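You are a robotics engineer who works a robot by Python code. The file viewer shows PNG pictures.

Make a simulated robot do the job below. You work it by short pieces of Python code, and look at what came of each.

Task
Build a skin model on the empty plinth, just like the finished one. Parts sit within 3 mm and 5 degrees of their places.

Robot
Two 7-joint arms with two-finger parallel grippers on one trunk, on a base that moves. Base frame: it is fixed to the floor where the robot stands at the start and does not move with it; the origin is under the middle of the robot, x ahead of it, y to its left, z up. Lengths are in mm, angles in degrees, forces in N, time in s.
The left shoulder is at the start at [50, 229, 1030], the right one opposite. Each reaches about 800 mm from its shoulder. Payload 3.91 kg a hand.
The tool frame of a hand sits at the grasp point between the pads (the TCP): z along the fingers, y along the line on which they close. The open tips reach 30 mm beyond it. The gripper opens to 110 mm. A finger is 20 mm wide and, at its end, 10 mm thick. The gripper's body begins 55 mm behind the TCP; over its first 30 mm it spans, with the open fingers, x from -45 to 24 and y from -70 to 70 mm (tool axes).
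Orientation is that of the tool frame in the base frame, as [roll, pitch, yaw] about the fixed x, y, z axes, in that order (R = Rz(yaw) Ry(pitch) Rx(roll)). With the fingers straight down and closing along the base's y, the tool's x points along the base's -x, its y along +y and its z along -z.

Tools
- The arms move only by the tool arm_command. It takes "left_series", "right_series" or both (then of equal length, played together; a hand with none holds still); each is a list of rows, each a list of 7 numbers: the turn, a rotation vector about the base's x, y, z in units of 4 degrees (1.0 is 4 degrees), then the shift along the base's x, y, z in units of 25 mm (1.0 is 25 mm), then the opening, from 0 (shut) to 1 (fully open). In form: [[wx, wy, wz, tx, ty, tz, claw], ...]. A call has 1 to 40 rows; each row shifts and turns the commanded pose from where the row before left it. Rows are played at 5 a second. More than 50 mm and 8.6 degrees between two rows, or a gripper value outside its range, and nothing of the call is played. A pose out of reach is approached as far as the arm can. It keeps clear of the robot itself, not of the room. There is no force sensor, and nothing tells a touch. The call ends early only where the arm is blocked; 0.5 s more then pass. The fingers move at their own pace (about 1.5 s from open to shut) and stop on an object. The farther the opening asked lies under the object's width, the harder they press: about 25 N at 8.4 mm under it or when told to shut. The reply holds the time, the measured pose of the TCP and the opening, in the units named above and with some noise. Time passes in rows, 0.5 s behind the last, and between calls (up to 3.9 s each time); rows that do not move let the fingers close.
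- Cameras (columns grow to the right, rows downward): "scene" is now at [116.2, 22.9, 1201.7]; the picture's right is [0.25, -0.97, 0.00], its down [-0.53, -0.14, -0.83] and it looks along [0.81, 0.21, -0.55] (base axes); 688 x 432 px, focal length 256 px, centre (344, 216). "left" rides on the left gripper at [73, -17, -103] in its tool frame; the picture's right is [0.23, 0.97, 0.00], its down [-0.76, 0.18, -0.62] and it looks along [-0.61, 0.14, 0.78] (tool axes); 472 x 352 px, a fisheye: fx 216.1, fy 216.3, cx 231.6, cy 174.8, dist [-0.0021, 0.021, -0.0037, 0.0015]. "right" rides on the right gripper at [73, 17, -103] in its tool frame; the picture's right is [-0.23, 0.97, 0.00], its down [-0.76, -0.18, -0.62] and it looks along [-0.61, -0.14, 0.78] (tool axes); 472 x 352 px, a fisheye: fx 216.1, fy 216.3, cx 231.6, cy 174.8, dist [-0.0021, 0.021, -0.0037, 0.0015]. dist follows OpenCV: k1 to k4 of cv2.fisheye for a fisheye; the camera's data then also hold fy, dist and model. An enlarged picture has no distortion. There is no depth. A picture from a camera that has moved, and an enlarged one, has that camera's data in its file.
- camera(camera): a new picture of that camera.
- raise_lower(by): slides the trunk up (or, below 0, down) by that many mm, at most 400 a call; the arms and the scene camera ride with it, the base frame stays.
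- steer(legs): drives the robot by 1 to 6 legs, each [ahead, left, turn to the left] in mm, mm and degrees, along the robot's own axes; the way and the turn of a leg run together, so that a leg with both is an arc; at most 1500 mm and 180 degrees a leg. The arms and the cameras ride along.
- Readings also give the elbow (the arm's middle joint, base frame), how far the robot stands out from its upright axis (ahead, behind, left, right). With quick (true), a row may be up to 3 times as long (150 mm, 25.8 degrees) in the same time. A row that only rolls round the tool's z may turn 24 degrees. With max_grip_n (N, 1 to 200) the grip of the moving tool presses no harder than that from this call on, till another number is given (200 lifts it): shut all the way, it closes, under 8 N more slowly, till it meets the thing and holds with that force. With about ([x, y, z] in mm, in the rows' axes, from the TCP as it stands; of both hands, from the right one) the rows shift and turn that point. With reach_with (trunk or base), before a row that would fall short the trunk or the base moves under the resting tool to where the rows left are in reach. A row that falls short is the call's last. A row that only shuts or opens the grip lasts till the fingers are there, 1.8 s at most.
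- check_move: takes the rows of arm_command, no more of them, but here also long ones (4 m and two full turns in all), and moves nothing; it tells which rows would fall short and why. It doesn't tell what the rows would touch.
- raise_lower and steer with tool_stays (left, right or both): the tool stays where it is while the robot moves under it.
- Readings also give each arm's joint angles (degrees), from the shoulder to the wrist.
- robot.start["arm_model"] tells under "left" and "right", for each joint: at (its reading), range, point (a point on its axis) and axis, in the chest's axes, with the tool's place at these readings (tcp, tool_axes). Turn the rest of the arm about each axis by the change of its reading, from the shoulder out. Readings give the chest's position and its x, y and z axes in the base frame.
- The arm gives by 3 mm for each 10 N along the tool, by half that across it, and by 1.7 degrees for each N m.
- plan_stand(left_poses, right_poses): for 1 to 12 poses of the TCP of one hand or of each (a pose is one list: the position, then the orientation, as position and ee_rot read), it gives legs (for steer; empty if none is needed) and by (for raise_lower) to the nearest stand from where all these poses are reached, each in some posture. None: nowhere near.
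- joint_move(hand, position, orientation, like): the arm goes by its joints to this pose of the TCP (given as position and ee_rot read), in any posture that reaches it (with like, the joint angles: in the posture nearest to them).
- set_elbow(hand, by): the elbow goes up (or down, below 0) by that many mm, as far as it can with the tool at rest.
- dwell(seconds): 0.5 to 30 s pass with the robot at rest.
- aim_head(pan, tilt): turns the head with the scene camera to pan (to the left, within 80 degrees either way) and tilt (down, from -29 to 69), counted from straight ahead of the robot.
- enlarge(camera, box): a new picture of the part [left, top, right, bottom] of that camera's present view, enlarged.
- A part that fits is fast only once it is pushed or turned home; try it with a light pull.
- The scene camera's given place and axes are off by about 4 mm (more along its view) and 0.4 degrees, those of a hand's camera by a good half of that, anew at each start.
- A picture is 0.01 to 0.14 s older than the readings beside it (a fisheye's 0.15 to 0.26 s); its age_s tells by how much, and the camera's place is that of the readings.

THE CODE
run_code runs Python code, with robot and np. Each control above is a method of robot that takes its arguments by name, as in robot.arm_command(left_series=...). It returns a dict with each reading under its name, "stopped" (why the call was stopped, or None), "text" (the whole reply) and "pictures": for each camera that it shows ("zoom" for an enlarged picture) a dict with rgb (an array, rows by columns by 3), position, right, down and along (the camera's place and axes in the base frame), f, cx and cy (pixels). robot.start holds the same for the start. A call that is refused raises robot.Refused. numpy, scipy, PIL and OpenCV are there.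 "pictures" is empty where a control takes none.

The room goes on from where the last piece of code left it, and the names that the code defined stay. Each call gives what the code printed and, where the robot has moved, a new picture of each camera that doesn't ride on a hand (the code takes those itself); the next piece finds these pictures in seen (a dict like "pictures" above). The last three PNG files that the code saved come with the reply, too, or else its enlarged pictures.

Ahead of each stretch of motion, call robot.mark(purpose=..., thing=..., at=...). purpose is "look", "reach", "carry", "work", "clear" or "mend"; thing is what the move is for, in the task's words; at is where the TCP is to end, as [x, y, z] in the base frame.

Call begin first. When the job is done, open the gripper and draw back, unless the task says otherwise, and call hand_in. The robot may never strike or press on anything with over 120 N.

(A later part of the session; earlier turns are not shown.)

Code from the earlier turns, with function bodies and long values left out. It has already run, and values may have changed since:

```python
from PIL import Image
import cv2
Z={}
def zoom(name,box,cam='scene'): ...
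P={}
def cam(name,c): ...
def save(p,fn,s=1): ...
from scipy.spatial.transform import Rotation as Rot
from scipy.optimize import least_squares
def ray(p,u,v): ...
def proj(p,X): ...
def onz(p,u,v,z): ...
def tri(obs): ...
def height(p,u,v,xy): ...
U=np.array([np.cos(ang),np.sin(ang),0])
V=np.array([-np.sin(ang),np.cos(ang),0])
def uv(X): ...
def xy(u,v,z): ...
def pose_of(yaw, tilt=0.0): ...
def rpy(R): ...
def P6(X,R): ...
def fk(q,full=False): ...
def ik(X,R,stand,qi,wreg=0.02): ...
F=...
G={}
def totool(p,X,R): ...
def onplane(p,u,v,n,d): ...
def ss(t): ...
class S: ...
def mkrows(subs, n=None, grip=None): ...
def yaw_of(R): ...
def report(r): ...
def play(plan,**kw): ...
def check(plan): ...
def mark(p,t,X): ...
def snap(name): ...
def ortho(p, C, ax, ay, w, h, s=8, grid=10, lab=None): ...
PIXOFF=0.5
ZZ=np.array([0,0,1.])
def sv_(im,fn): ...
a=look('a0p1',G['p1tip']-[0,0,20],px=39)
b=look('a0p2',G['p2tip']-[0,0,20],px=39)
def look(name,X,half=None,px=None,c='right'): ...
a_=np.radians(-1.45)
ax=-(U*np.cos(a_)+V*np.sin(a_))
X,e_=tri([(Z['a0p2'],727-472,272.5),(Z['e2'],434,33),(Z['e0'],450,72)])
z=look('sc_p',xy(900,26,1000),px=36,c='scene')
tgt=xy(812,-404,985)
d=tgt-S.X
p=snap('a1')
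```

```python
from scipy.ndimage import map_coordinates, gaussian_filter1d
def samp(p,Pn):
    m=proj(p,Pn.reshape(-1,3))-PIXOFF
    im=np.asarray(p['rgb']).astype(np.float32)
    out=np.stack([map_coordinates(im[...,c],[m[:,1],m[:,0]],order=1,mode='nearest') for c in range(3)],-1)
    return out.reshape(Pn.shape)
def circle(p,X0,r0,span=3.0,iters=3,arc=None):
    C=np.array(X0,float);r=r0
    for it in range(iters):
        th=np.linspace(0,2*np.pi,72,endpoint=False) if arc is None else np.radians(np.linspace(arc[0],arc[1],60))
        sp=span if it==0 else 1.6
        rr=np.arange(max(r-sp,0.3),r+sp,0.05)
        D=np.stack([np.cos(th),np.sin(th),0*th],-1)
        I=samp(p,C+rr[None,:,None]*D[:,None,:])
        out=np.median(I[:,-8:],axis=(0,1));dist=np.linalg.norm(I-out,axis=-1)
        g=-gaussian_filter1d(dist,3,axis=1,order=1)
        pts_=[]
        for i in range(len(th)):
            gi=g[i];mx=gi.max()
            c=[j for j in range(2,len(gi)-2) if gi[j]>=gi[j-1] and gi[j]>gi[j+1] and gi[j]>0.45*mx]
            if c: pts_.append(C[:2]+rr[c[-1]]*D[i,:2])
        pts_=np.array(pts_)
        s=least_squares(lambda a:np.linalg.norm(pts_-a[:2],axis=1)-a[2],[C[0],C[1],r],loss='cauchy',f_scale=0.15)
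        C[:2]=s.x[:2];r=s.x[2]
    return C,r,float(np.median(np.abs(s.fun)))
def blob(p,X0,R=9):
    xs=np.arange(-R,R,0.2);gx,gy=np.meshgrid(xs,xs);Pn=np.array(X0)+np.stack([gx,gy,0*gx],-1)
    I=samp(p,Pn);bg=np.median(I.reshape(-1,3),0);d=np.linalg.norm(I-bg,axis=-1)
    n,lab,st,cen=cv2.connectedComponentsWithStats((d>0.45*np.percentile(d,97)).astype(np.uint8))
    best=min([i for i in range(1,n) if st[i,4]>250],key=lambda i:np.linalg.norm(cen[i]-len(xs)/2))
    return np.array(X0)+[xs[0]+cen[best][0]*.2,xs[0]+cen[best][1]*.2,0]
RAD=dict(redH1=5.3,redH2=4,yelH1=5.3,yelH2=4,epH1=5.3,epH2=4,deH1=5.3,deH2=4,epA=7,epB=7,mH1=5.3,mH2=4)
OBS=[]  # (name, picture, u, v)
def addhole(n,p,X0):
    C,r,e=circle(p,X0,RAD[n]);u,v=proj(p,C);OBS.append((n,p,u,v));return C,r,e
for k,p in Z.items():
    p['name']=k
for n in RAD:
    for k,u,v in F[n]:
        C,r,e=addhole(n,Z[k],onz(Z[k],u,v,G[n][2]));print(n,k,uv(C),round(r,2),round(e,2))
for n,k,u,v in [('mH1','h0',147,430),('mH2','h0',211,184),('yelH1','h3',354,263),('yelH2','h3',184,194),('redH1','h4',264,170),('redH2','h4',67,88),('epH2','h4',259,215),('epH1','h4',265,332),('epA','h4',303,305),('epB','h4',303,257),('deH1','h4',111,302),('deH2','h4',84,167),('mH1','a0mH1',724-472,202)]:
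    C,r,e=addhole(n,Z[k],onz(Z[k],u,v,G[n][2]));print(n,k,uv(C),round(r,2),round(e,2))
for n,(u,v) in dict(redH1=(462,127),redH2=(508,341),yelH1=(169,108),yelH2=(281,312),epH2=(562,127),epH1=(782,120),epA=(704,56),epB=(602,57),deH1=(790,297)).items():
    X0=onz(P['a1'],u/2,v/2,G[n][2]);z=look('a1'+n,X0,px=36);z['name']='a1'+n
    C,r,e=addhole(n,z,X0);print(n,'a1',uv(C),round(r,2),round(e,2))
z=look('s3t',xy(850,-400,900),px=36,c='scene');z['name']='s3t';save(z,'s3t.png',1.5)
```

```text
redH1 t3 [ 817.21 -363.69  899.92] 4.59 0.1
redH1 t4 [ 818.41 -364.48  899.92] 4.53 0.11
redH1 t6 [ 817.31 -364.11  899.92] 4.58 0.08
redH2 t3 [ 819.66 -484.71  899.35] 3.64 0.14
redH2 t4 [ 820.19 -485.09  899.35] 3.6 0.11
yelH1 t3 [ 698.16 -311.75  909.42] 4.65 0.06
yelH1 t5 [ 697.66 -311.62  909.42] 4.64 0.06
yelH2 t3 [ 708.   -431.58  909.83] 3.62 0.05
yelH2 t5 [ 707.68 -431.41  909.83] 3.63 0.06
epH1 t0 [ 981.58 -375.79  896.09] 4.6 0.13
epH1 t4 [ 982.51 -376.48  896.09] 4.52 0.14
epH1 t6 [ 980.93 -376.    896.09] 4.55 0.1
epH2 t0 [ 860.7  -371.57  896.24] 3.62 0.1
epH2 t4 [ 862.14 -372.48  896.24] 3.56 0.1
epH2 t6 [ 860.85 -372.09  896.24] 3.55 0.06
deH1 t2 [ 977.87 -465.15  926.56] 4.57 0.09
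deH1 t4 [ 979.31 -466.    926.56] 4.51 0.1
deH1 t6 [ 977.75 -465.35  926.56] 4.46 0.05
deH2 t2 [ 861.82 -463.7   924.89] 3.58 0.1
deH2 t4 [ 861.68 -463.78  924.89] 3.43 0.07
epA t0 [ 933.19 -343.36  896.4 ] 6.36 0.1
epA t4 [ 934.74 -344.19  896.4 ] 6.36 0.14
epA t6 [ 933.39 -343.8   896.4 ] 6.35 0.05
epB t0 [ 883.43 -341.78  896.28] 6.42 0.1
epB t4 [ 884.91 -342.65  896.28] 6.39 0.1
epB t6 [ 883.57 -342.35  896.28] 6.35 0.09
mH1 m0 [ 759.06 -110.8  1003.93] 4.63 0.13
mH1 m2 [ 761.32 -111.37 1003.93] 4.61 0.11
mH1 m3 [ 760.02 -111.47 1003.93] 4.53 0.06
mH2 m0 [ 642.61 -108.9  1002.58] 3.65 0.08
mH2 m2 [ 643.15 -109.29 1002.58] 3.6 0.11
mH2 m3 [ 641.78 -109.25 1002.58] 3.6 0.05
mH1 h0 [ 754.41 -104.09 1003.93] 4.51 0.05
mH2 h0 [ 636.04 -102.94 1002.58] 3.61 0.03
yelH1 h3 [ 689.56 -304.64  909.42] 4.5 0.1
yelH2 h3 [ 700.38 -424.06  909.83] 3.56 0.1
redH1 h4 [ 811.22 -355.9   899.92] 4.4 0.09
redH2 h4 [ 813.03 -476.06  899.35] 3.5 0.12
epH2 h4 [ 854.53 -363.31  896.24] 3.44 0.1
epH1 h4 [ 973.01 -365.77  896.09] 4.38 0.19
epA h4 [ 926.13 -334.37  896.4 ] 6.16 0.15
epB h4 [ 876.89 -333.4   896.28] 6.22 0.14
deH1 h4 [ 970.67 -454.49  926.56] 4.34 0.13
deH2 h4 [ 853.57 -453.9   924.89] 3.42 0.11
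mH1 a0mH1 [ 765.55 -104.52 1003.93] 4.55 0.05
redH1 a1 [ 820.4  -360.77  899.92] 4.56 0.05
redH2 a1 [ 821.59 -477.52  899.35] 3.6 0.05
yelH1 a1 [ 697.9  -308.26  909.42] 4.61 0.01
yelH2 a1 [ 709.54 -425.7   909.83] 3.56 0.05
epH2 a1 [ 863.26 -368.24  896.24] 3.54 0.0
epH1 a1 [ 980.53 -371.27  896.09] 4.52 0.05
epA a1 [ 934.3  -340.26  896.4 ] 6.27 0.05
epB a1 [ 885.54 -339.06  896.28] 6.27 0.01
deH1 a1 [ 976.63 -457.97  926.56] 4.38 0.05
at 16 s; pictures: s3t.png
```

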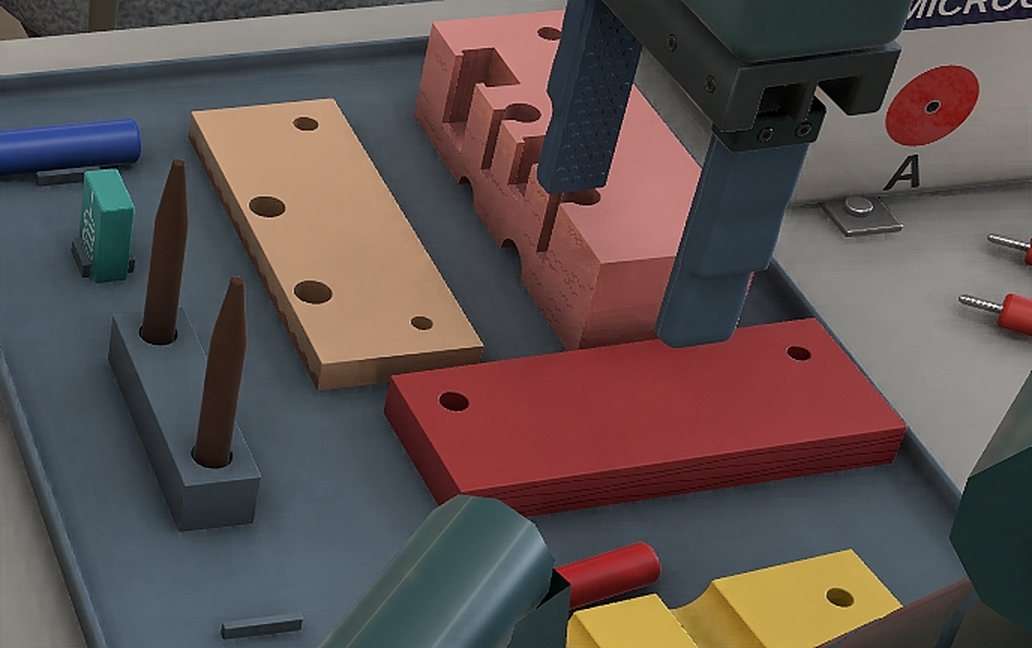

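```python
z=Z['s3t']
for n,(u,v) in dict(redH1=(454,401),redH2=(798,353),yelH2=(840,597),epH1=(306,123),epH2=(422,323),epA=(267,206),epB=(313,292)).items():
    addhole(n,z,onz(z,u/1.5,v/1.5,G[n][2]))
for k in('a0p1','a0p2','sc_p','e0','e2','m2'):Z[k]['name']=k
OBS+= [('p1tip',Z['a0p1'],265.5,237.5),('p2tip',Z['a0p2'],727.3-472,273),('p1tip',Z['sc_p'],206,210),('p2tip',Z['sc_p'],480,181),('p1tip',Z['e2'],160,60),('p2tip',Z['e2'],434,32.5),('p1tip',Z['e0'],188,70.5),('p2tip',Z['e0'],450,72.5)]
def vkey(p): return tuple(np.round(p['position'],1))
def ishand(p): return p['rgb'].shape[1]==472
def corr(p,mount,vn):
    # mount: rot(3, deg), shift(3) in camera axes; vn: rot(3, deg), shift(3) in base axes
    Rc=np.stack([p['right'],p['down'],p['along']],1)
    u_,s_,vt=np.linalg.svd(Rc);Rc=u_@vt
    R2=Rot.from_rotvec(np.radians(vn[:3])).as_matrix()@Rc@Rot.from_rotvec(np.radians(mount[:3])).as_matrix()
    q=dict(p);q['position']=np.array(p['position'])+Rc@mount[3:]+vn[3:];q['right'],q['down'],q['along']=R2.T
    return q
class CAL: pass
def BA(extra=None,verbose=True):
    names=sorted({o[0] for o in OBS});views=sorted({vkey(o[1]) for o in OBS})
    pics={id(o[1]):o[1] for o in OBS}
    x0=np.r_[np.zeros(12+6*len(views)),np.concatenate([G[n] for n in names])]
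    def unpack(x): return x[:6],x[6:12],{k:x[12+6*i:18+6*i] for i,k in enumerate(views)},{n:x[12+6*len(views)+3*i:15+6*len(views)+3*i] for i,n in enumerate(names)}
    def f(x):
        mh,ms,vn,L=unpack(x);res=[]
        cp={i:corr(p,mh if ishand(p) else ms,vn[vkey(p)]) for i,p in pics.items()}
        for n,p,u,v in OBS:
            q=cp[id(p)];sig=0.7*max(1,p['f']/1500) if n in RAD else 1.2
            res+=list((proj(q,L[n])-[u,v])/sig)
        res+=list(mh/[.2,.2,.2,1.8,1.8,1.8])+list(ms/[.3,.3,.3,3,3,4])
        for k in views:
            far=k[0]<200
            res+=list(vn[k]/([.1,.1,.15,2,2,1] if far else [.06,.06,.06,.7,.7,.7]))
        for a,b in(('redH1','redH2'),('yelH1','yelH2'),('epH1','epH2'),('epH1','epA'),('epH1','epB'),('deH1','deH2'),('mH1','mH2'),('p1tip','p2tip')):
            res.append((L[a][2]-L[b][2])/0.1)
        for a,b in(('yelH1','yelH2'),('epH1','epH2'),('deH1','deH2'),('mH1','mH2'),('p1tip','p2tip')):
            res.append((np.linalg.norm(L[a]-L[b])-np.linalg.norm(L['redH1']-L['redH2']))/0.05)
        if extra: res+=list(extra(mh,ms,vn,L))
        return np.array(res)
    s=least_squares(f,x0,loss='soft_l1',f_scale=1.5)
    mh,ms,vn,L=unpack(s.x);CAL.mh,CAL.ms,CAL.vn,CAL.L=mh,ms,vn,L
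    cov=np.linalg.inv(s.jac.T@s.jac);sd=np.sqrt(np.diag(cov))
    print('rms',np.sqrt(np.mean(s.fun**2)),'hand',mh,sd[:6],'\nscene',ms,sd[6:12])
    if verbose:
        for k in views: print(np.array(k),vn[k])
        for i,n in enumerate(names): print(n,uv(L[n]),sd[12+6*len(views)+3*i:][:3])
        print('spacing',np.linalg.norm(L['redH1']-L['redH2']))
        print([(o[0],o[1].get('name'),s.fun[2*i:2*i+2].round(1)) for i,o in enumerate(OBS) if np.abs(s.fun[2*i:2*i+2]).max()>2])
    return L
L=BA()
```

```text
rms 0.3823253387079121 hand [-0.46 -0.13  0.14 -3.27 -0.72 -0.63] [0.1  0.1  0.11 0.8  1.21 1.41] 
scene [-0.11 -0.19  0.16 -0.95  1.07 -2.63] [0.08 0.12 0.11 1.29 1.59 1.57]
[ 116.2   22.9 1201.7] [-0.04  0.   -0.   -0.17  0.7  -0.26]
[ 116.4   22.9 1386. ] [-0.03 -0.    0.02 -0.64  0.26  0.12]
[ 318.2   20.5 1376.2] [ 0.03  0.   -0.01 -0.06 -0.04 -0.13]
[ 318.2   20.5 1377.6] [-0.01  0.01  0.02 -0.02  0.01  0.01]
[ 318.3   20.6 1375.1] [ 0.01 -0.01 -0.01  0.07 -0.05  0.19]
[ 467.9  111.8 1415.3] [ 0.02  0.01 -0.03  0.18 -0.18 -0.52]
[ 763.4  288.8 1230.7] [-0.01  0.04  0.05 -0.43  0.35 -0.19]
[ 883.4 -119.4 1088.1] [-0.01 -0.01 -0.03  0.35 -0.18  0.83]
deH1 [ 978.85 -463.45  922.07] [1.39 1.21 1.97]
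deH2 [ 858.71 -460.06  922.07] [1.23 1.1  1.97]
epA [ 933.96 -341.16  892.34] [1.1  0.98 1.91]
epB [ 883.93 -339.71  892.33] [1.   0.91 1.91]
epH1 [ 981.13 -373.12  892.33] [1.19 1.08 1.91]
epH2 [ 861.   -369.59  892.32] [0.99 0.92 1.91]
mH1 [ 760.3  -108.08 1001.11] [0.69 0.65 1.81]
mH2 [ 640.14 -105.97 1001.11] [0.62 0.61 1.81]
p1tip [917.22  89.97 999.56] [1.07 1.01 1.92]
p2tip [915.5  -30.2  999.57] [0.99 0.91 1.92]
redH1 [ 817.08 -361.69  896.12] [0.91 0.87 1.89]
redH2 [ 817.8  -481.87  896.1 ] [1.03 1.04 1.89]
yelH1 [ 693.38 -307.56  908.1 ] [0.78 0.73 1.86]
yelH2 [ 703.72 -427.3   908.08] [0.87 0.88 1.86]
spacing 120.18081187775489
[]
at 16 s; pictures: none, as the robot has not moved
```

```python
def T2B(x,X=None,R=None):
    return (S.Xm if X is None else X)+(S.Rm if R is None else R)@np.array(x,float)
def hc(p,own=True):
    vn=CAL.vn.get(vkey(p),np.zeros(6)) if own else np.zeros(6)
    return corr(p,CAL.mh if ishand(p) else CAL.ms,vn)
def ht(p): return totool(hc(p,False),p['Xm'],p['Rm'])
fa=look('a1fa',T2B([10,38,10]),px=39);fb=look('a1fb',T2B([10,-38,10]),px=39)
print(totool(fa,fa['Xm'],fa['Rm'])['position'],ht(fa)['position'])
ia=ortho(ht(fa),[10,38,10],[0,1,0],[0,0,-1],36,56,s=13,grid=5,lab=(1,-1))
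ib=ortho(ht(fb),[10,-38,10],[0,-1,0],[0,0,-1],36,56,s=13,grid=5,lab=(-1,-1))
sv_(np.hstack([ib,ia]),'fing.png')
z=look('a1g',xy(815,-400,896),px=75)
sv_(ortho(hc(z),xy(810,-410,896.1),-V,U,150,130,s=7,lab=(-1,1)),'top.png')
```

```text
[  72.15   17.63 -102.83] [  73.82   14.66 -102.88]
at 16 s; pictures: fing.png, top.png
```

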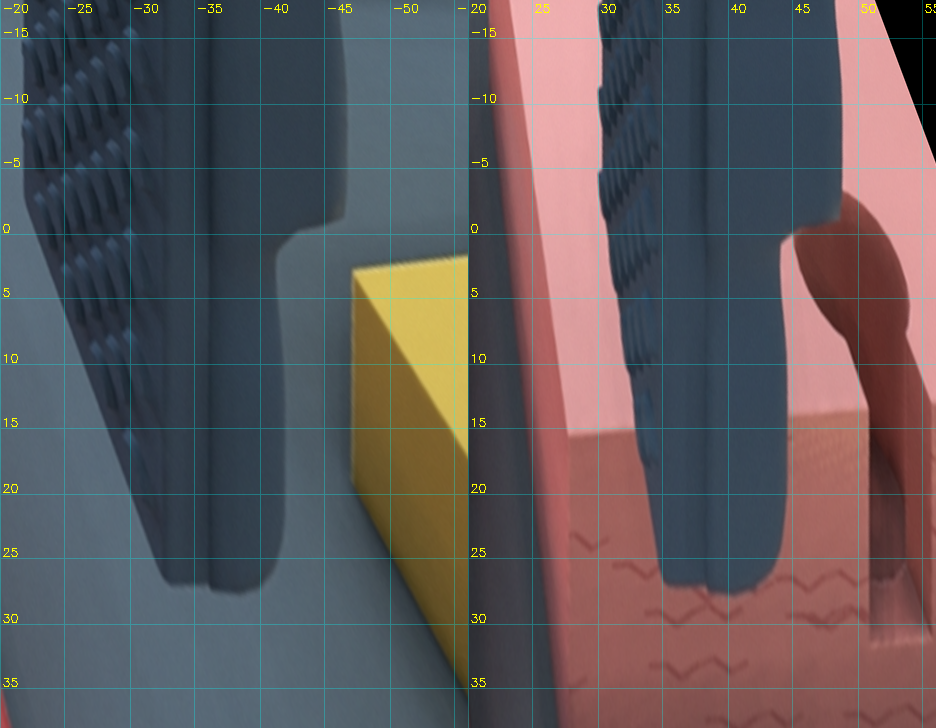

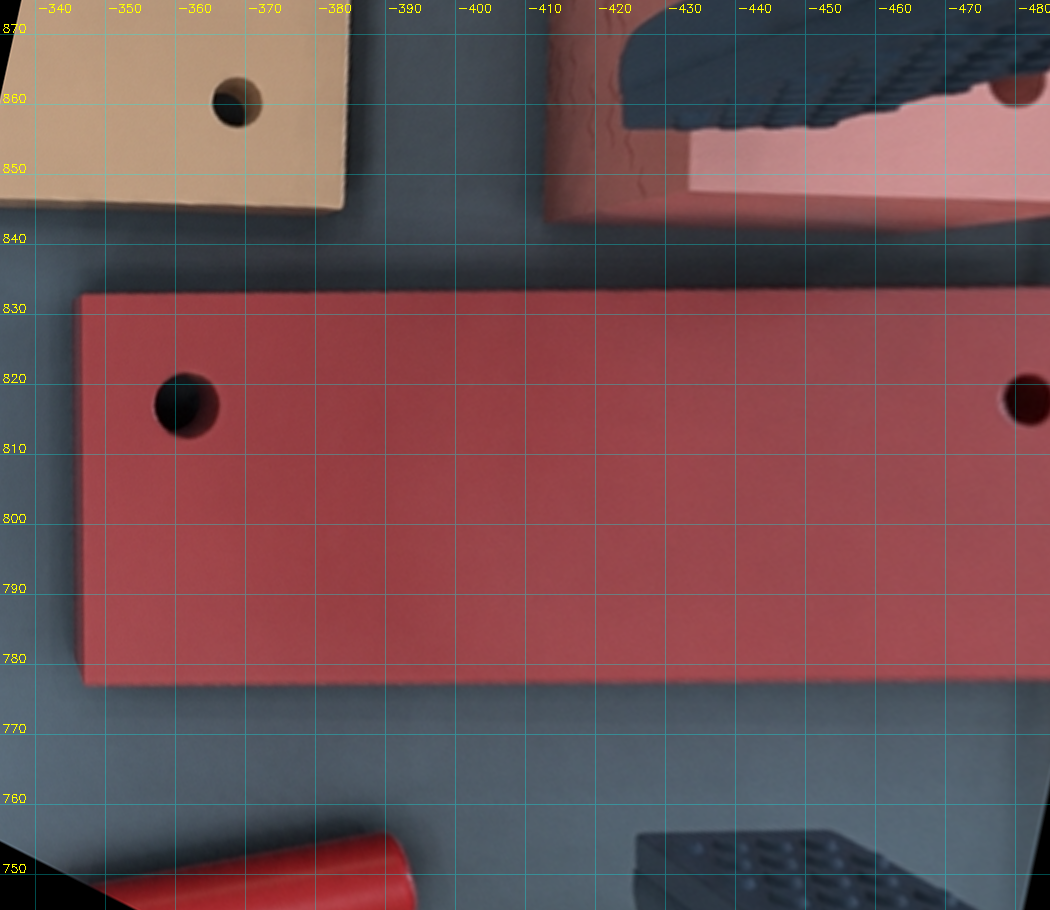

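```python
def goto(X,yaw=None,n=6,grip=None,**kw):
    dy=0 if yaw is None else (yaw-yaw_of(S.R)+180)%360-180
    return mkrows([(0,n,np.array(X)-S.X,dy)],grip=grip)
def addgrip(plan,mm,n=1):
    rows,Xs,Rs=plan
    return rows+[[0.,0,0,0,0,0,mm/110]]*n,Xs,Rs
tgt=xy(805.6,-402.3,914);d=tgt-S.X
mark('reach','red muscle slab',tgt)
plan=mkrows([(0,4,[d[0],d[1],0],-75.56-yaw_of(S.R)),(0,9,[0,0,d[2]])],grip=(0,2,64.5/110))
r=play(plan)
p=snap('a2');save(p,'a2.png',2)
save(look('s4',xy(810,-400,900),px=30,c='scene'),'s4.png',1.5)
```

```text
stopped None | cmd [ 805.6 -402.3  914. ] -75.56 | meas-cmd(uv) [ 0.07 -1.23 -1.6 ] rot [ 0.   -0.    0.26] | gap 64.6 | q [120.3, 113.7, -125.4, 86.8, -101.3, 82.3, -72.1] elbow [ 516.87 -479.05 1149.8 ] chest z 1214.0 t 18.4
at 18 s; pictures: scene, a2.png, s4.png
```

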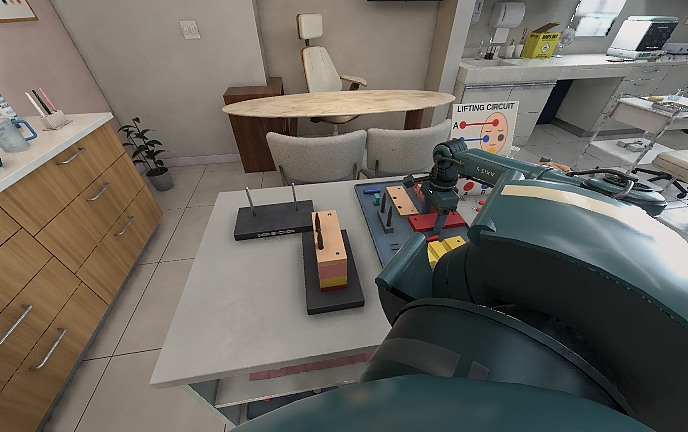

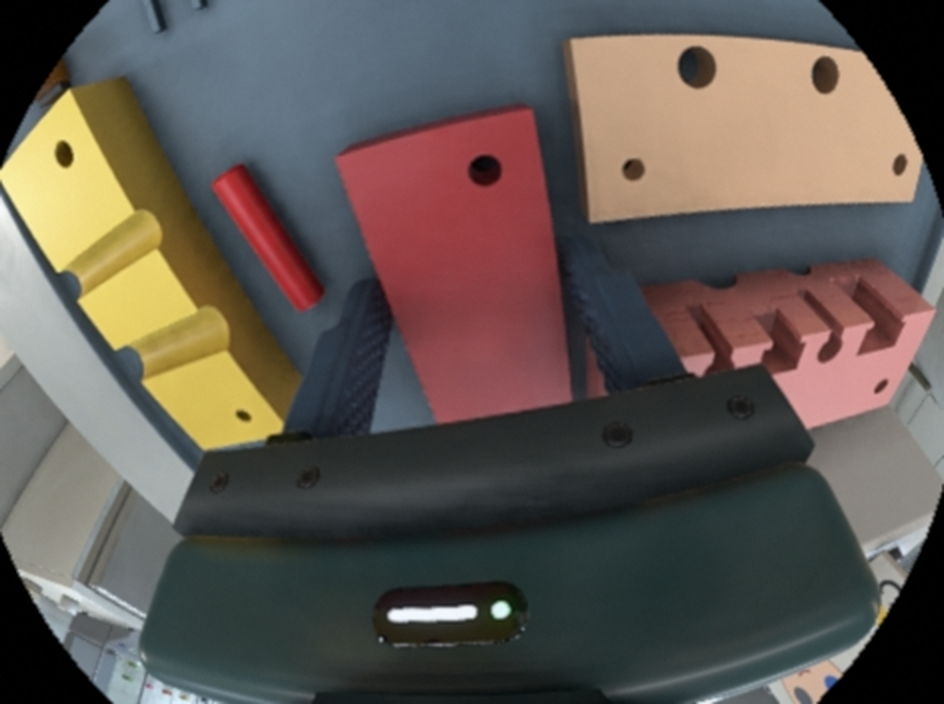

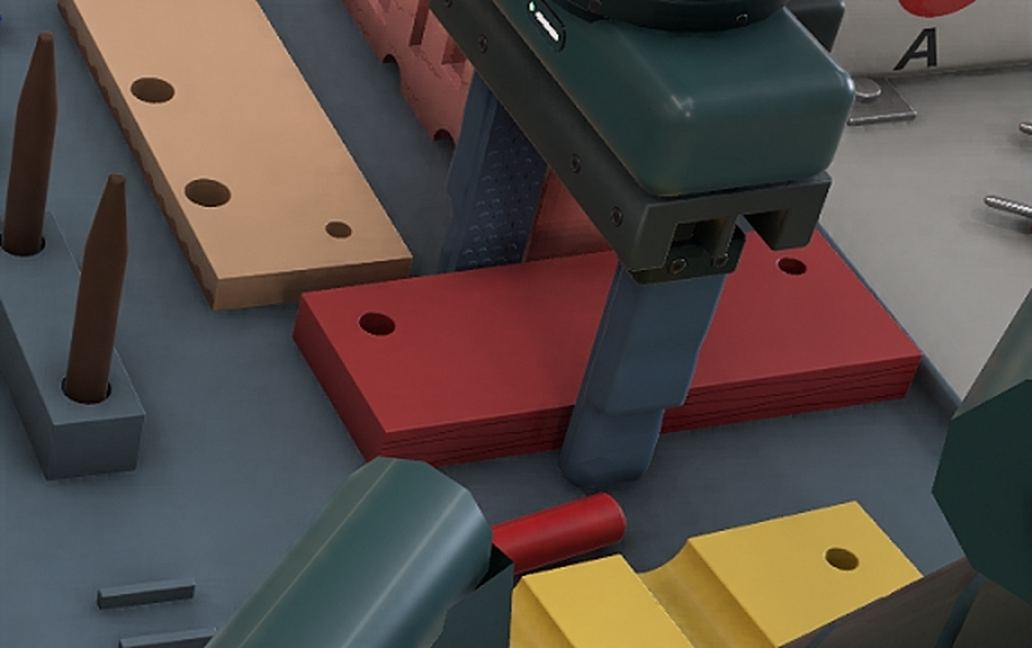

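```python
for n in ('redH1','yelH1','yelH2','epH2','epH1','epA','epB','deH1'):
    z=look('a2'+n,L[n],px=36);z['name']='a2'+n
    C,r_,e=circle(hc(z),L[n],RAD[n]-.6,span=2.5);u,v=proj(hc(z),C);OBS.append((n,z,u,v));print(n,uv(C)-uv(L[n]),round(r_,2),round(e,2))
for k in('a0','a1','a2'):
    t=totool(P[k],P[k]['Xm'],P[k]['Rm']);print(t['position'],t['right']*100,t['along']*100)
    t=totool(P[k],P[k]['Xc'],P[k]['Rc']);print('   cmd',t['position'],t['right']*100,t['along']*100)
L=BA()
r=play(([[0,0,0,0,0,0,42/110]],[S.X],[S.R]))
p=snap('a3');z=look('a3h',L['redH1'],px=36)
C,r_,e=circle(hc(z),L['redH1'],4.6,span=2.5);print(uv(C),r_,e)
```

```text
redH1 [-0.19 -0.63  0.  ] 4.75 0.02
yelH1 [-2.22 -0.12  0.  ] 4.72 0.05
yelH2 [-1.93 -1.95  0.  ] 3.68 0.05
epH2 [ 0.54 -0.68  0.  ] 3.72 0.04
epH1 [ 2.69 -0.63  0.  ] 4.68 0.04
epA [ 1.69 -0.22  0.  ] 6.52 0.05
epB [ 0.8  -0.22  0.  ] 6.54 0.0
deH1 [ 1.29 -0.65  0.  ] 7.87 0.42
[  72.89   18.32 -101.79] [-22.87  97.35   0.04] [-60.73 -14.3   78.16]
   cmd [  73.84   17.05 -100.7 ] [-23.03  97.31  -0.38] [-60.97 -14.13  78.  ]
[  72.15   17.63 -102.83] [-22.61  97.41   0.08] [-60.61 -14.14  78.27]
   cmd [  72.7    16.97 -103.1 ] [-22.61  97.41   0.25] [-60.61 -14.27  78.25]
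[  73.06   16.27 -104.5 ] [-22.76  97.37   0.06] [-60.68 -14.24  78.21]
   cmd [  71.9   16.  -102.9] [-22.32  97.47   0.06] [-60.75 -13.97  78.21]
rms 0.4860213951335986 hand [-0.54 -0.1   0.2  -3.78 -1.18 -0.73] [0.08 0.09 0.1  0.74 1.22 1.42] 
scene [-0.1  -0.23  0.21 -0.5   0.64 -2.63] [0.08 0.11 0.1  1.25 1.59 1.53]
[ 116.2   22.9 1201.7] [-0.03 -0.01 -0.01  0.08  0.82 -0.08]
[ 116.4   22.9 1386. ] [-0.03 -0.01  0.01 -0.43  0.19  0.13]
[ 318.2   20.5 1376.2] [ 0.03  0.01 -0.01 -0.03 -0.05 -0.17]
[ 318.2   20.5 1377.6] [-0.01  0.01  0.02 -0.09  0.    0.01]
[ 318.3   20.6 1375.1] [ 0.01 -0.01 -0.01  0.05 -0.06  0.16]
[ 467.9  111.8 1415.3] [-0.01  0.01 -0.02  0.18 -0.21 -0.27]
[ 763.4  288.8 1230.7] [-0.03  0.03  0.05 -0.3   0.01  0.17]
[ 876.9 -120.3 1016.9] [-0.02 -0.02 -0.05  0.01  0.27 -1.08]
[ 883.4 -119.4 1088.1] [ 0.01 -0.01  0.    0.22 -0.09  1.35]
deH1 [ 978.98 -463.44  921.98] [1.25 1.13 1.94]
deH2 [ 859.03 -460.14  922.  ] [1.12 1.01 1.94]
epA [ 933.35 -340.74  893.22] [0.97 0.91 1.89]
epB [ 883.38 -339.29  893.21] [0.88 0.84 1.89]
epH1 [ 980.49 -372.6   893.21] [1.03 1.   1.89]
epH2 [ 860.54 -369.11  893.19] [0.86 0.84 1.89]
mH1 [ 760.02 -108.12 1001.9 ] [0.66 0.63 1.81]
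mH2 [ 640.04 -106.02 1001.91] [0.6  0.58 1.81]
p1tip [ 916.6    89.65 1000.64] [1.02 0.96 1.91]
p2tip [ 914.93  -30.33 1000.65] [0.94 0.88 1.91]
redH1 [ 816.65 -361.25  896.83] [0.79 0.79 1.87]
redH2 [ 817.4  -481.24  896.81] [0.9  0.92 1.87]
yelH1 [ 693.28 -307.25  908.71] [0.68 0.66 1.85]
yelH2 [ 703.43 -426.81  908.7 ] [0.75 0.77 1.85]
spacing 119.99337868839861
[('deH1', 'a2deH1', array([0.9, 2.4]))]
stopped None | cmd [ 805.6 -402.3  914. ] -75.56 | meas-cmd(uv) [-1.51  0.3   0.1 ] rot [ 0.   -0.    0.26] | gap 55.3 | q [120.3, 113.6, -125.5, 87.0, -101.4, 82.2, -71.9] elbow [ 518.88 -479.66 1147.4 ] chest z 1214.0 t 19.2
[ 817.2  -361.73  896.83] 4.7866253425388114 0.046084763947060736
at 19 s; pictures: scene, 098_zoom.png, 099_zoom.png, 102_zoom.png
```

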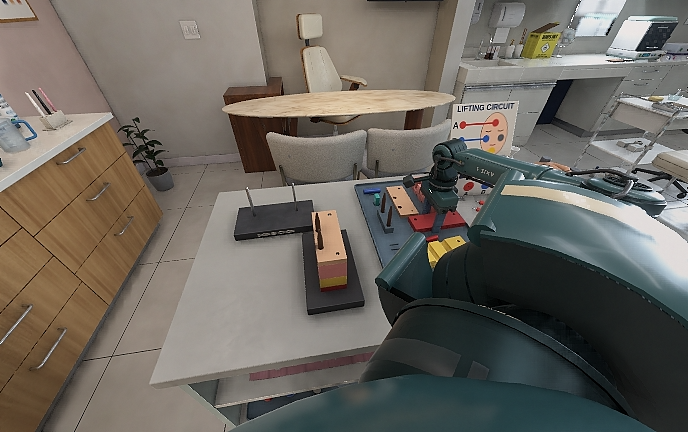

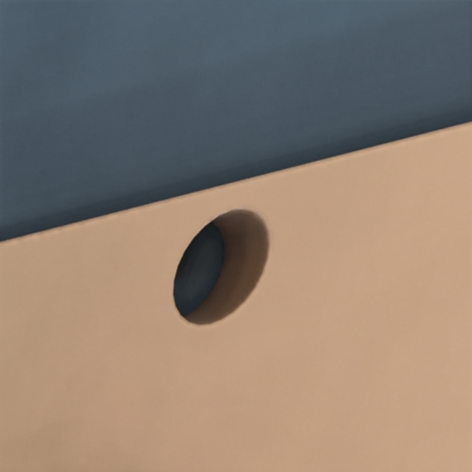

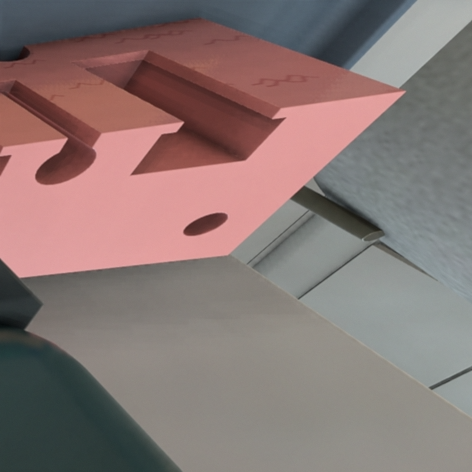

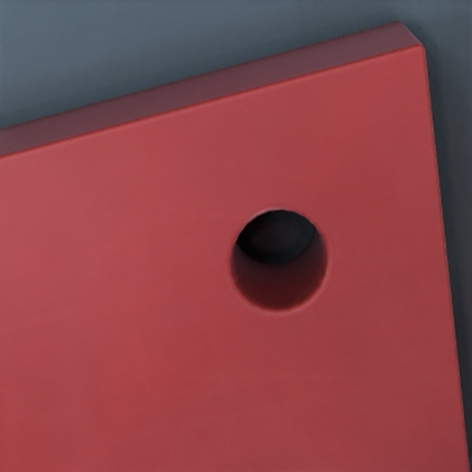

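```python
OBS=[o for o in OBS if o[1].get('name')!='a2deH1']
L=BA(verbose=False)
def yawline(a,b):  # tool yaw whose +x axis points from b to a
    d=a-b;return (np.degrees(np.arctan2(-d[1],-d[0]))+180)%360-180
yp=yawline(L['p1tip'],L['p2tip']);print(yp,uv(L['p1tip']),uv(L['p2tip']),uv(L['redH1']))
hin=S.R.T@(L['redH1']-S.X);print(hin)
fin=L['p1tip']-pose_of(yp)@hin;fin[2]=1044
tgt=fin-24*V;d=tgt-S.X
mark('carry','red muscle slab',[fin[0],fin[1],937])
plan=mkrows([(0,11,[0,0,d[2]+6]),(6,24,[d[0],d[1],0],yp-yaw_of(S.R)),(19,24,[0,0,-6])])
for X in plan[1]: print(uv(X),end=';')
r=play(plan)
p=snap('a4');save(p,'a4.png',2)
save(look('s5',xy(905,20,980),px=36,c='scene'),'s5.png',1.5)
```

```text
rms 0.4065708491667003 hand [-0.47 -0.16  0.13 -3.33 -0.79 -0.58] [0.09 0.09 0.1  0.75 1.19 1.39] 
scene [-0.09 -0.19  0.13 -0.75  0.86 -2.6 ] [0.08 0.11 0.1  1.25 1.57 1.52]
-76.69602420747425 [ 916.83   89.69 1000.16] [ 915.16  -30.35 1000.17] [ 816.81 -361.53  897.15]
[40.7  11.45 16.85]
[ 805.6 -402.3  914. ];[ 805.6  -402.3   917.17];[ 805.6  -402.3   925.85];[ 805.6  -402.3   938.83];[ 805.6  -402.3   954.87];[ 805.6  -402.3   972.75];[ 805.6  -402.3   991.25];[ 806.48 -398.49 1009.13];[ 809.   -387.64 1025.17];[ 812.95 -370.64 1038.15];[ 818.12 -348.36 1046.83];[ 824.31 -321.68 1050.  ];[ 831.32 -291.48 1050.  ];[ 838.94 -258.64 1050.  ];[ 846.97 -224.05 1050.  ];[ 855.2  -188.57 1050.  ];[ 863.44 -153.1  1050.  ];[ 871.47 -118.51 1050.  ];[ 879.09  -85.67 1050.  ];[ 886.09  -55.47 1050.  ];[ 892.29  -28.79 1049.38];[ 897.46   -6.51 1047.89];[ 901.4    10.49 1046.11];[ 903.92   21.34 1044.62];[ 904.81   25.15 1044.  ];stopped None | cmd [ 904.81   25.15 1044.  ] -76.7 | meas-cmd(uv) [ 0.78  1.13 -1.2 ] rot [-0.02  0.1  -0.  ] | gap 55.3 | q [103.2, 42.5, -114.0, 55.6, -73.3,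 83.4, -38.1] elbow [ 702.15 -191.32 1263.8 ] chest z 1215.5 t 24.6
at 25 s; pictures: scene, a4.png, s5.png
```

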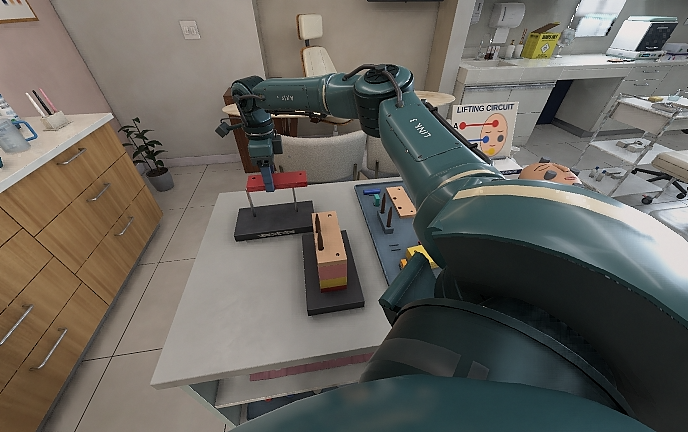

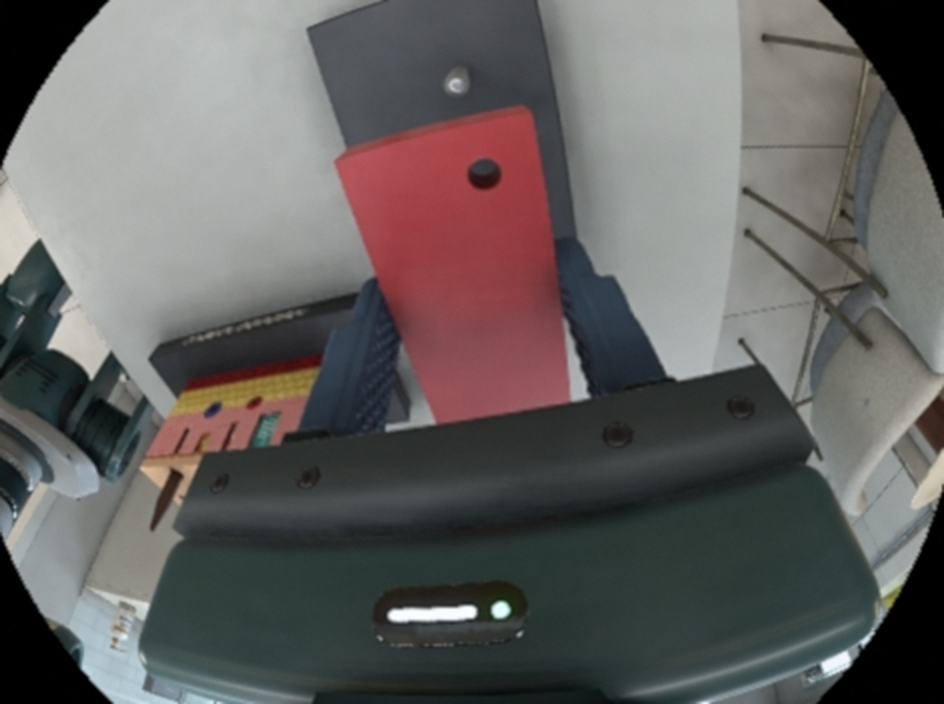

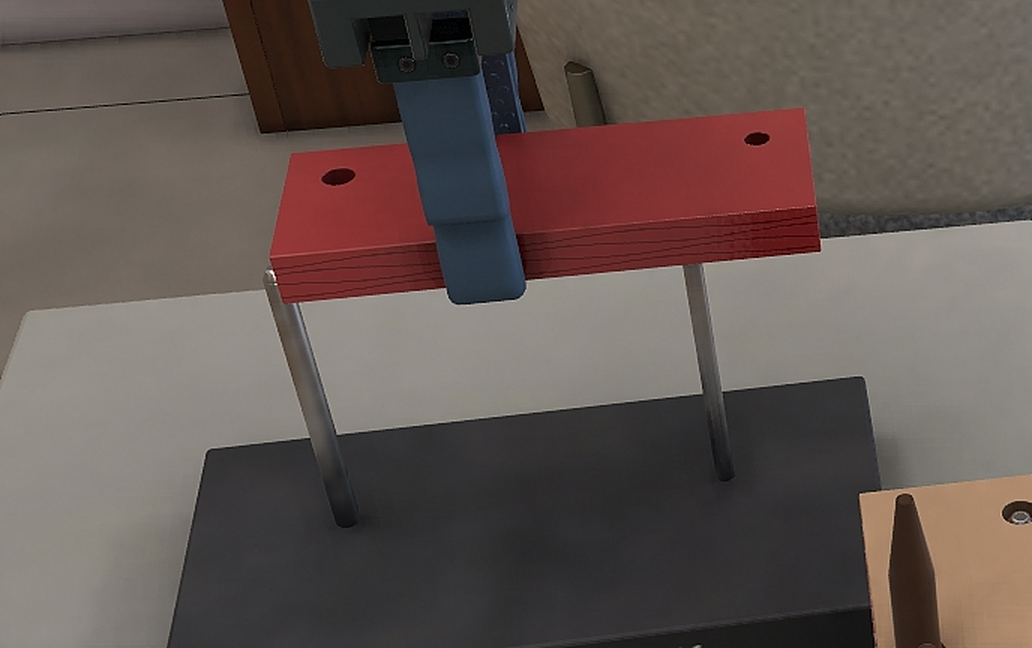

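```python
def seg(a,b,n=24,trim=0.06):
    a=np.array(a,float);b=np.array(b,float);t=np.linspace(trim,1-trim,n)[:,None]
    return a+t*(b-a),np.tile((b-a)/np.linalg.norm(b-a),(n,1))
def circ(c,r,n=36,a0=0,a1=360):
    t=np.radians(np.linspace(a0,a1,n,endpoint=False))
    return np.array(c,float)+r*np.stack([np.cos(t),np.sin(t),0*t],1),np.stack([-np.sin(t),np.cos(t),0*t],1)
def findedges(p,Pw,Tw,rng_px,thr=1.5):
    m=proj(p,Pw);t=proj(p,Pw+Tw*0.5)-m;t/=np.linalg.norm(t,axis=1)[:,None];nrm=np.stack([-t[:,1],t[:,0]],1)
    H,W=p['rgb'].shape[:2];im=np.asarray(p['rgb']).astype(np.float32)
    s=np.arange(-rng_px-3,rng_px+3.01,0.25);acc=0
    for o in(-1.5,0,1.5):
        q=m[:,None]+s[None,:,None]*nrm[:,None]+o*t[:,None]-PIXOFF
        acc=acc+np.stack([map_coordinates(im[...,c],[q[...,1],q[...,0]],order=1,mode='nearest') for c in range(3)],-1)/3
    g=np.linalg.norm(gaussian_filter1d(acc,4,axis=1,order=1),axis=-1)*4
    g=g[:,12:-12];s=s[12:-12];j=g.argmax(1);gm=g.max(1)
    ok=(m[:,0]>rng_px+4)&(m[:,0]<W-rng_px-4)&(m[:,1]>rng_px+4)&(m[:,1]<H-rng_px-4)&(gm>thr)&(j>0)&(j<len(s)-1)
    return ok,m+s[j][:,None]*nrm,nrm
def fitpose(items,R0,t0,prior=(5,5,5,10,10,10),ranges=(2.5,1.2,0.7),par0=(),parsd=(),draw=None,quiet=False):
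    # items: list of (picture, function(par)->list of curves); pose x=(rotvec deg in base, shift), par = shape parameters
    x=np.r_[np.zeros(6),par0]
    def pose(x): return Rot.from_rotvec(np.radians(x[:3])).as_matrix()@R0,t0+x[3:6]
    def cur(fn,par):
        c=fn(par);return np.vstack([a for a,b in c]),np.vstack([b for a,b in c])
    for rg in ranges:
        R,t=pose(x);ms=[]
        for p,fn in items:
            Pm,Tm=cur(fn,x[6:]);Pw=Pm@R.T+t
            dep=np.median((Pw-p['position'])@np.array(p['along']))
            ms.append(findedges(p,Pw,Tm@R.T,max(2.5,rg*p['f']/dep)))
        def f(x):
            R,t=pose(x);res=[]
            for (p,fn),(ok,m,nrm) in zip(items,ms):
                Pm,Tm=cur(fn,x[6:]);res.append(((proj(p,Pm@R.T+t)-m)*nrm).sum(1)[ok]/0.7)
            return np.concatenate(res+[x[:6]/np.array(prior)]+([(x[6:]-par0)/np.array(parsd)] if len(par0) else []))
        s=least_squares(f,x,loss='cauchy',f_scale=1.0);x=s.x
    R,t=pose(x)
    if not quiet: print('fit n',len(s.fun),'med',np.median(np.abs(s.fun)).round(2),'in',np.mean(np.abs(s.fun)<2).round(2),'x',x,'sd',np.sqrt(np.diag(np.linalg.inv(s.jac.T@s.jac))))
    if draw:
        ims=[]
        for p,fn in items:
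            im=cv2.resize(np.ascontiguousarray(p['rgb']).astype(np.uint8),None,fx=1,fy=1)
            for u,v in proj(p,cur(fn,x[6:])[0]@R.T+t):
                if 0<u<im.shape[1]-1 and 0<v<im.shape[0]-1: im[int(v),int(u)]=(0,255,0);im[int(v)+1,int(u)]=(0,255,0)
            ims.append(im)
        tile(ims,draw)
    return R,t,x[6:]
def tile(ims,fn,W=1420):
    rows=[];cur_=[];w=0
    for im in ims:
        if w+im.shape[1]>W and cur_: rows.append(cur_);cur_=[];w=0
        cur_.append(im);w+=im.shape[1]
    rows.append(cur_);Wm=max(sum(i.shape[1] for i in r_) for r_ in rows);out=[]
    for r_ in rows:
        h=max(i.shape[0] for i in r_);c=np.zeros((h,Wm,3),np.uint8);x=0
        for i in r_: c[:i.shape[0],x:x+i.shape[1]]=i;x+=i.shape[1]
        out.append(c)
    sv_(np.vstack(out),fn)
def Robj(yaw_uv):  # object axes: x to the right (-V), y to the back (U), turned by yaw_uv
    return Rot.from_euler('z',yaw_uv,degrees=True).as_matrix()@np.stack([-V,U,ZZ],1)
def objinfo(R,t):
    e=Rot.from_matrix(Robj(0).T@R).as_euler('xyz',degrees=True)
    return 'centre %s roll(x) %.2f pitch(y) %.2f yaw %.2f'%(uv(t),e[0],e[1],e[2])
def slabc(names,th,par=(0,0)):
    w=28+par[0];r1=4.7+par[1];r2=3.7+par[1]
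    D=dict(F=seg([-75,-w,0],[75,-w,0],50,.02),B=seg([-75,w,0],[75,w,0],50,.02),L=seg([-75,-w,0],[-75,w,0]),R=seg([75,-w,0],[75,w,0]),
      Fb=seg([-75,-w,-th],[75,-w,-th],50,.02),Lb=seg([-75,-w,-th],[-75,w,-th]),H1=circ([-60,12,0],r1),H2=circ([60,12,0],r2),
      Fl=seg([-75,-w,0],[-20,-w,0],24,.03),Bl=seg([-75,w,0],[-20,w,0],24,.03),Fm=seg([-20,-w,0],[40,-w,0],24,.03),Bm=seg([-20,w,0],[40,w,0],24,.03))
    return [D[n] for n in names]
# first the slab as it lay on the tray (fixes its size)
tr=(L['redH1']+L['redH2'])/2-12*U
its=[(hc(Z['a1g']),lambda q:slabc(['F','B','L','H1','H2'],16,q)),(hc(Z['a1w']),lambda q:slabc(['F','B','L','R','H1','H2'],16,q)),(hc(Z['a2redH1']),lambda q:slabc(['B','L','H1'],16,q)),(hc(Z['s3t']),lambda q:slabc(['F','B','L','R','Fb','H1','H2'],16,q))]
R_,t_,par=fitpose(its,Robj(.35),tr,par0=(0,0),parsd=(1,.5),draw='fit.png');print(objinfo(R_,t_),par)
ha=look('a4a',T2B([45,0,17]),px=62);hb=look('a4b',T2B([-10,0,17]),px=62);h1=look('a4h',T2B([52,12,25]),px=39)
sv_(np.hstack([h1['rgb'],look('a4FL',xy(848,138,903),px=36)['rgb'],look('a4BL',xy(963,138,903),px=36)['rgb']]),'a4x.png')
```

```text
fit n 739 med 0.35 in 0.96 x [-0.07 -0.06  0.04  0.1  -0.13  0.04 -0.05 -0.07] sd [0.05 0.1  0.02 0.02 0.02 0.04 0.02 0.02]
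centre [ 805.27 -421.71  897.18] roll(x) 0.04 pitch(y) -0.08 yaw 0.39 [-0.05 -0.07]
at 25 s; pictures: fit.png, a4x.png
```

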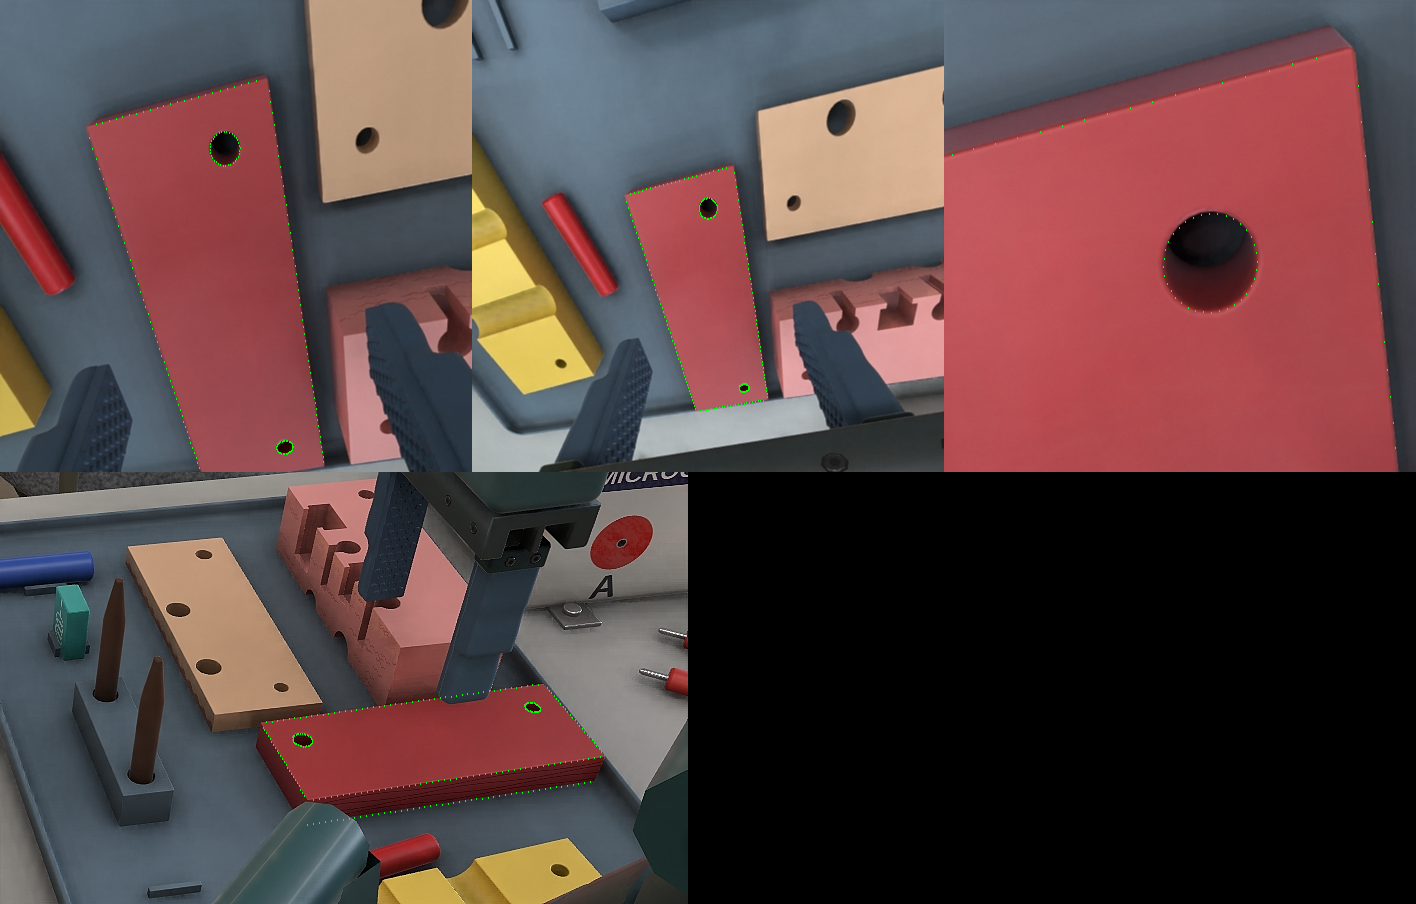

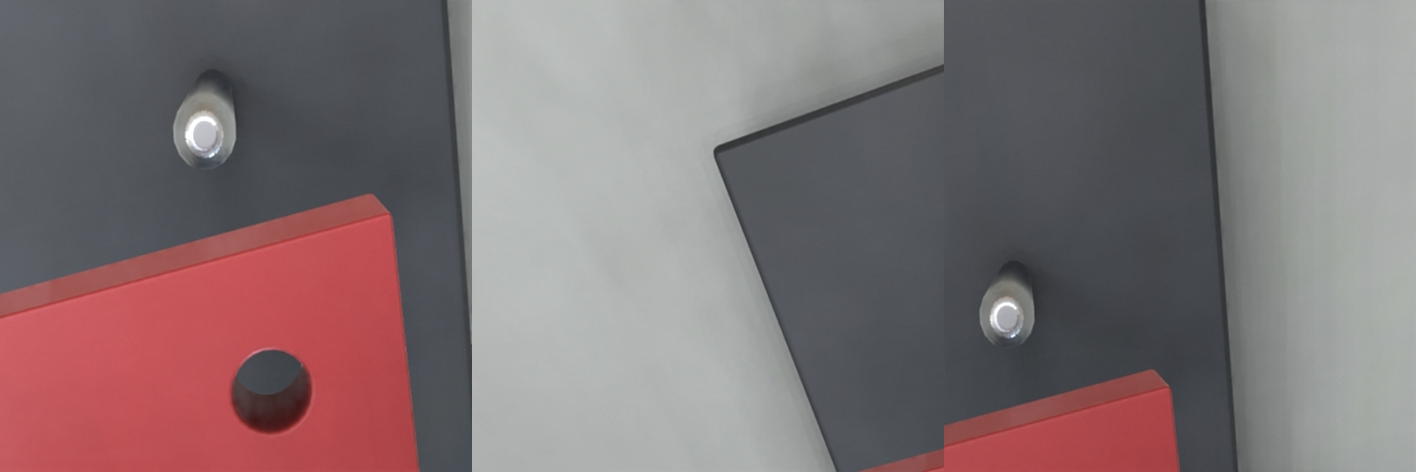

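```python
PAR=(-.05,-.07)
t0_=S.X+S.R@np.array([40.7-60,-.3,16.85]);R0_=Robj(-.8)
ih=[(hc(Z['a4a']),lambda q:slabc(['Fl','Bl','L','H1'],16,PAR)),(hc(Z['a4b']),lambda q:slabc(['Fm','Bm'],16,PAR)),(hc(Z['a4h']),lambda q:slabc(['Bl','L','H1'],16,PAR))]
isc=[(hc(Z['s5']),lambda q:slabc(['F','B','L','R','Fb','H1','H2'],16,PAR))]
Rh,th_,_=fitpose(ih,R0_,t0_);print('hand ',objinfo(Rh,th_),uv(th_+Rh@[-60,12,-16]),uv(th_+Rh@[60,12,-16]))
Rs,ts,_=fitpose(isc,Rh,th_);print('scene',objinfo(Rs,ts),uv(ts+Rs@[-60,12,-16]),uv(ts+Rs@[60,12,-16]))
Rj,tj,_=fitpose(ih+isc,Rh,th_,draw='fit.png');print('joint',objinfo(Rj,tj),uv(tj+Rj@[-60,12,-16]),uv(tj+Rj@[60,12,-16]))
print('tip in hand view',uv(onz(hc(Z['a4h']),204.5,135,L['p1tip'][2])),'BA',uv(L['p1tip']),uv(L['p2tip']))
C,r_,e=circle(hc(Z['a4h']),onz(hc(Z['a4h']),205,132,995),4,span=1.5,arc=(-170,20));print(uv(C),r_,e)
print('tool',uv(S.X),uv(hc(Z['a4h'])['position']),totool(P['a4'],S.X,S.R)['position'])
```

```text
fit n 221 med 0.28 in 0.9 x [-0.2   0.45 -0.15 -1.03  0.45  1.12] sd [0.11 0.23 0.02 0.03 0.02 0.1 ]
hand  centre [ 903.35    6.55 1028.27] roll(x) -0.48 pitch(y) -0.09 yaw -0.95 [ 916.2    66.32 1012.08] [ 914.22  -53.66 1012.26]
fit n 259 med 0.33 in 0.98 x [ 0.34 -0.58 -0.08  2.06 -0.03 -1.14] sd [0.11 0.09 0.17 0.37 0.12 0.23]
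scene centre [ 905.33    6.02 1027.13] roll(x) 0.17 pitch(y) 0.11 yaw -1.03 [ 918.45   65.83 1011.28] [ 916.31  -54.15 1011.04]
fit n 473 med 0.68 in 0.81 x [ 0.19 -0.37 -0.   -0.04  0.01  0.01] sd [0.06 0.09 0.02 0.02 0.02 0.04]
joint centre [ 903.31    6.57 1028.28] roll(x) -0.07 pitch(y) 0.01 yaw -0.95 [ 916.29   66.36 1012.28] [ 914.29  -53.62 1012.25]
tip in hand view [ 914.03   90.8  1000.16] BA [ 916.83   89.69 1000.16] [ 915.16  -30.35 1000.17]
[913.93  90.8  995.  ] 4.114323363583763 0.04881449352902267
tool [ 904.81   25.15 1044.  ] [ 919.19  100.27 1146.47] [  73.59   16.36 -102.5 ]
at 25 s; pictures: fit.png
```

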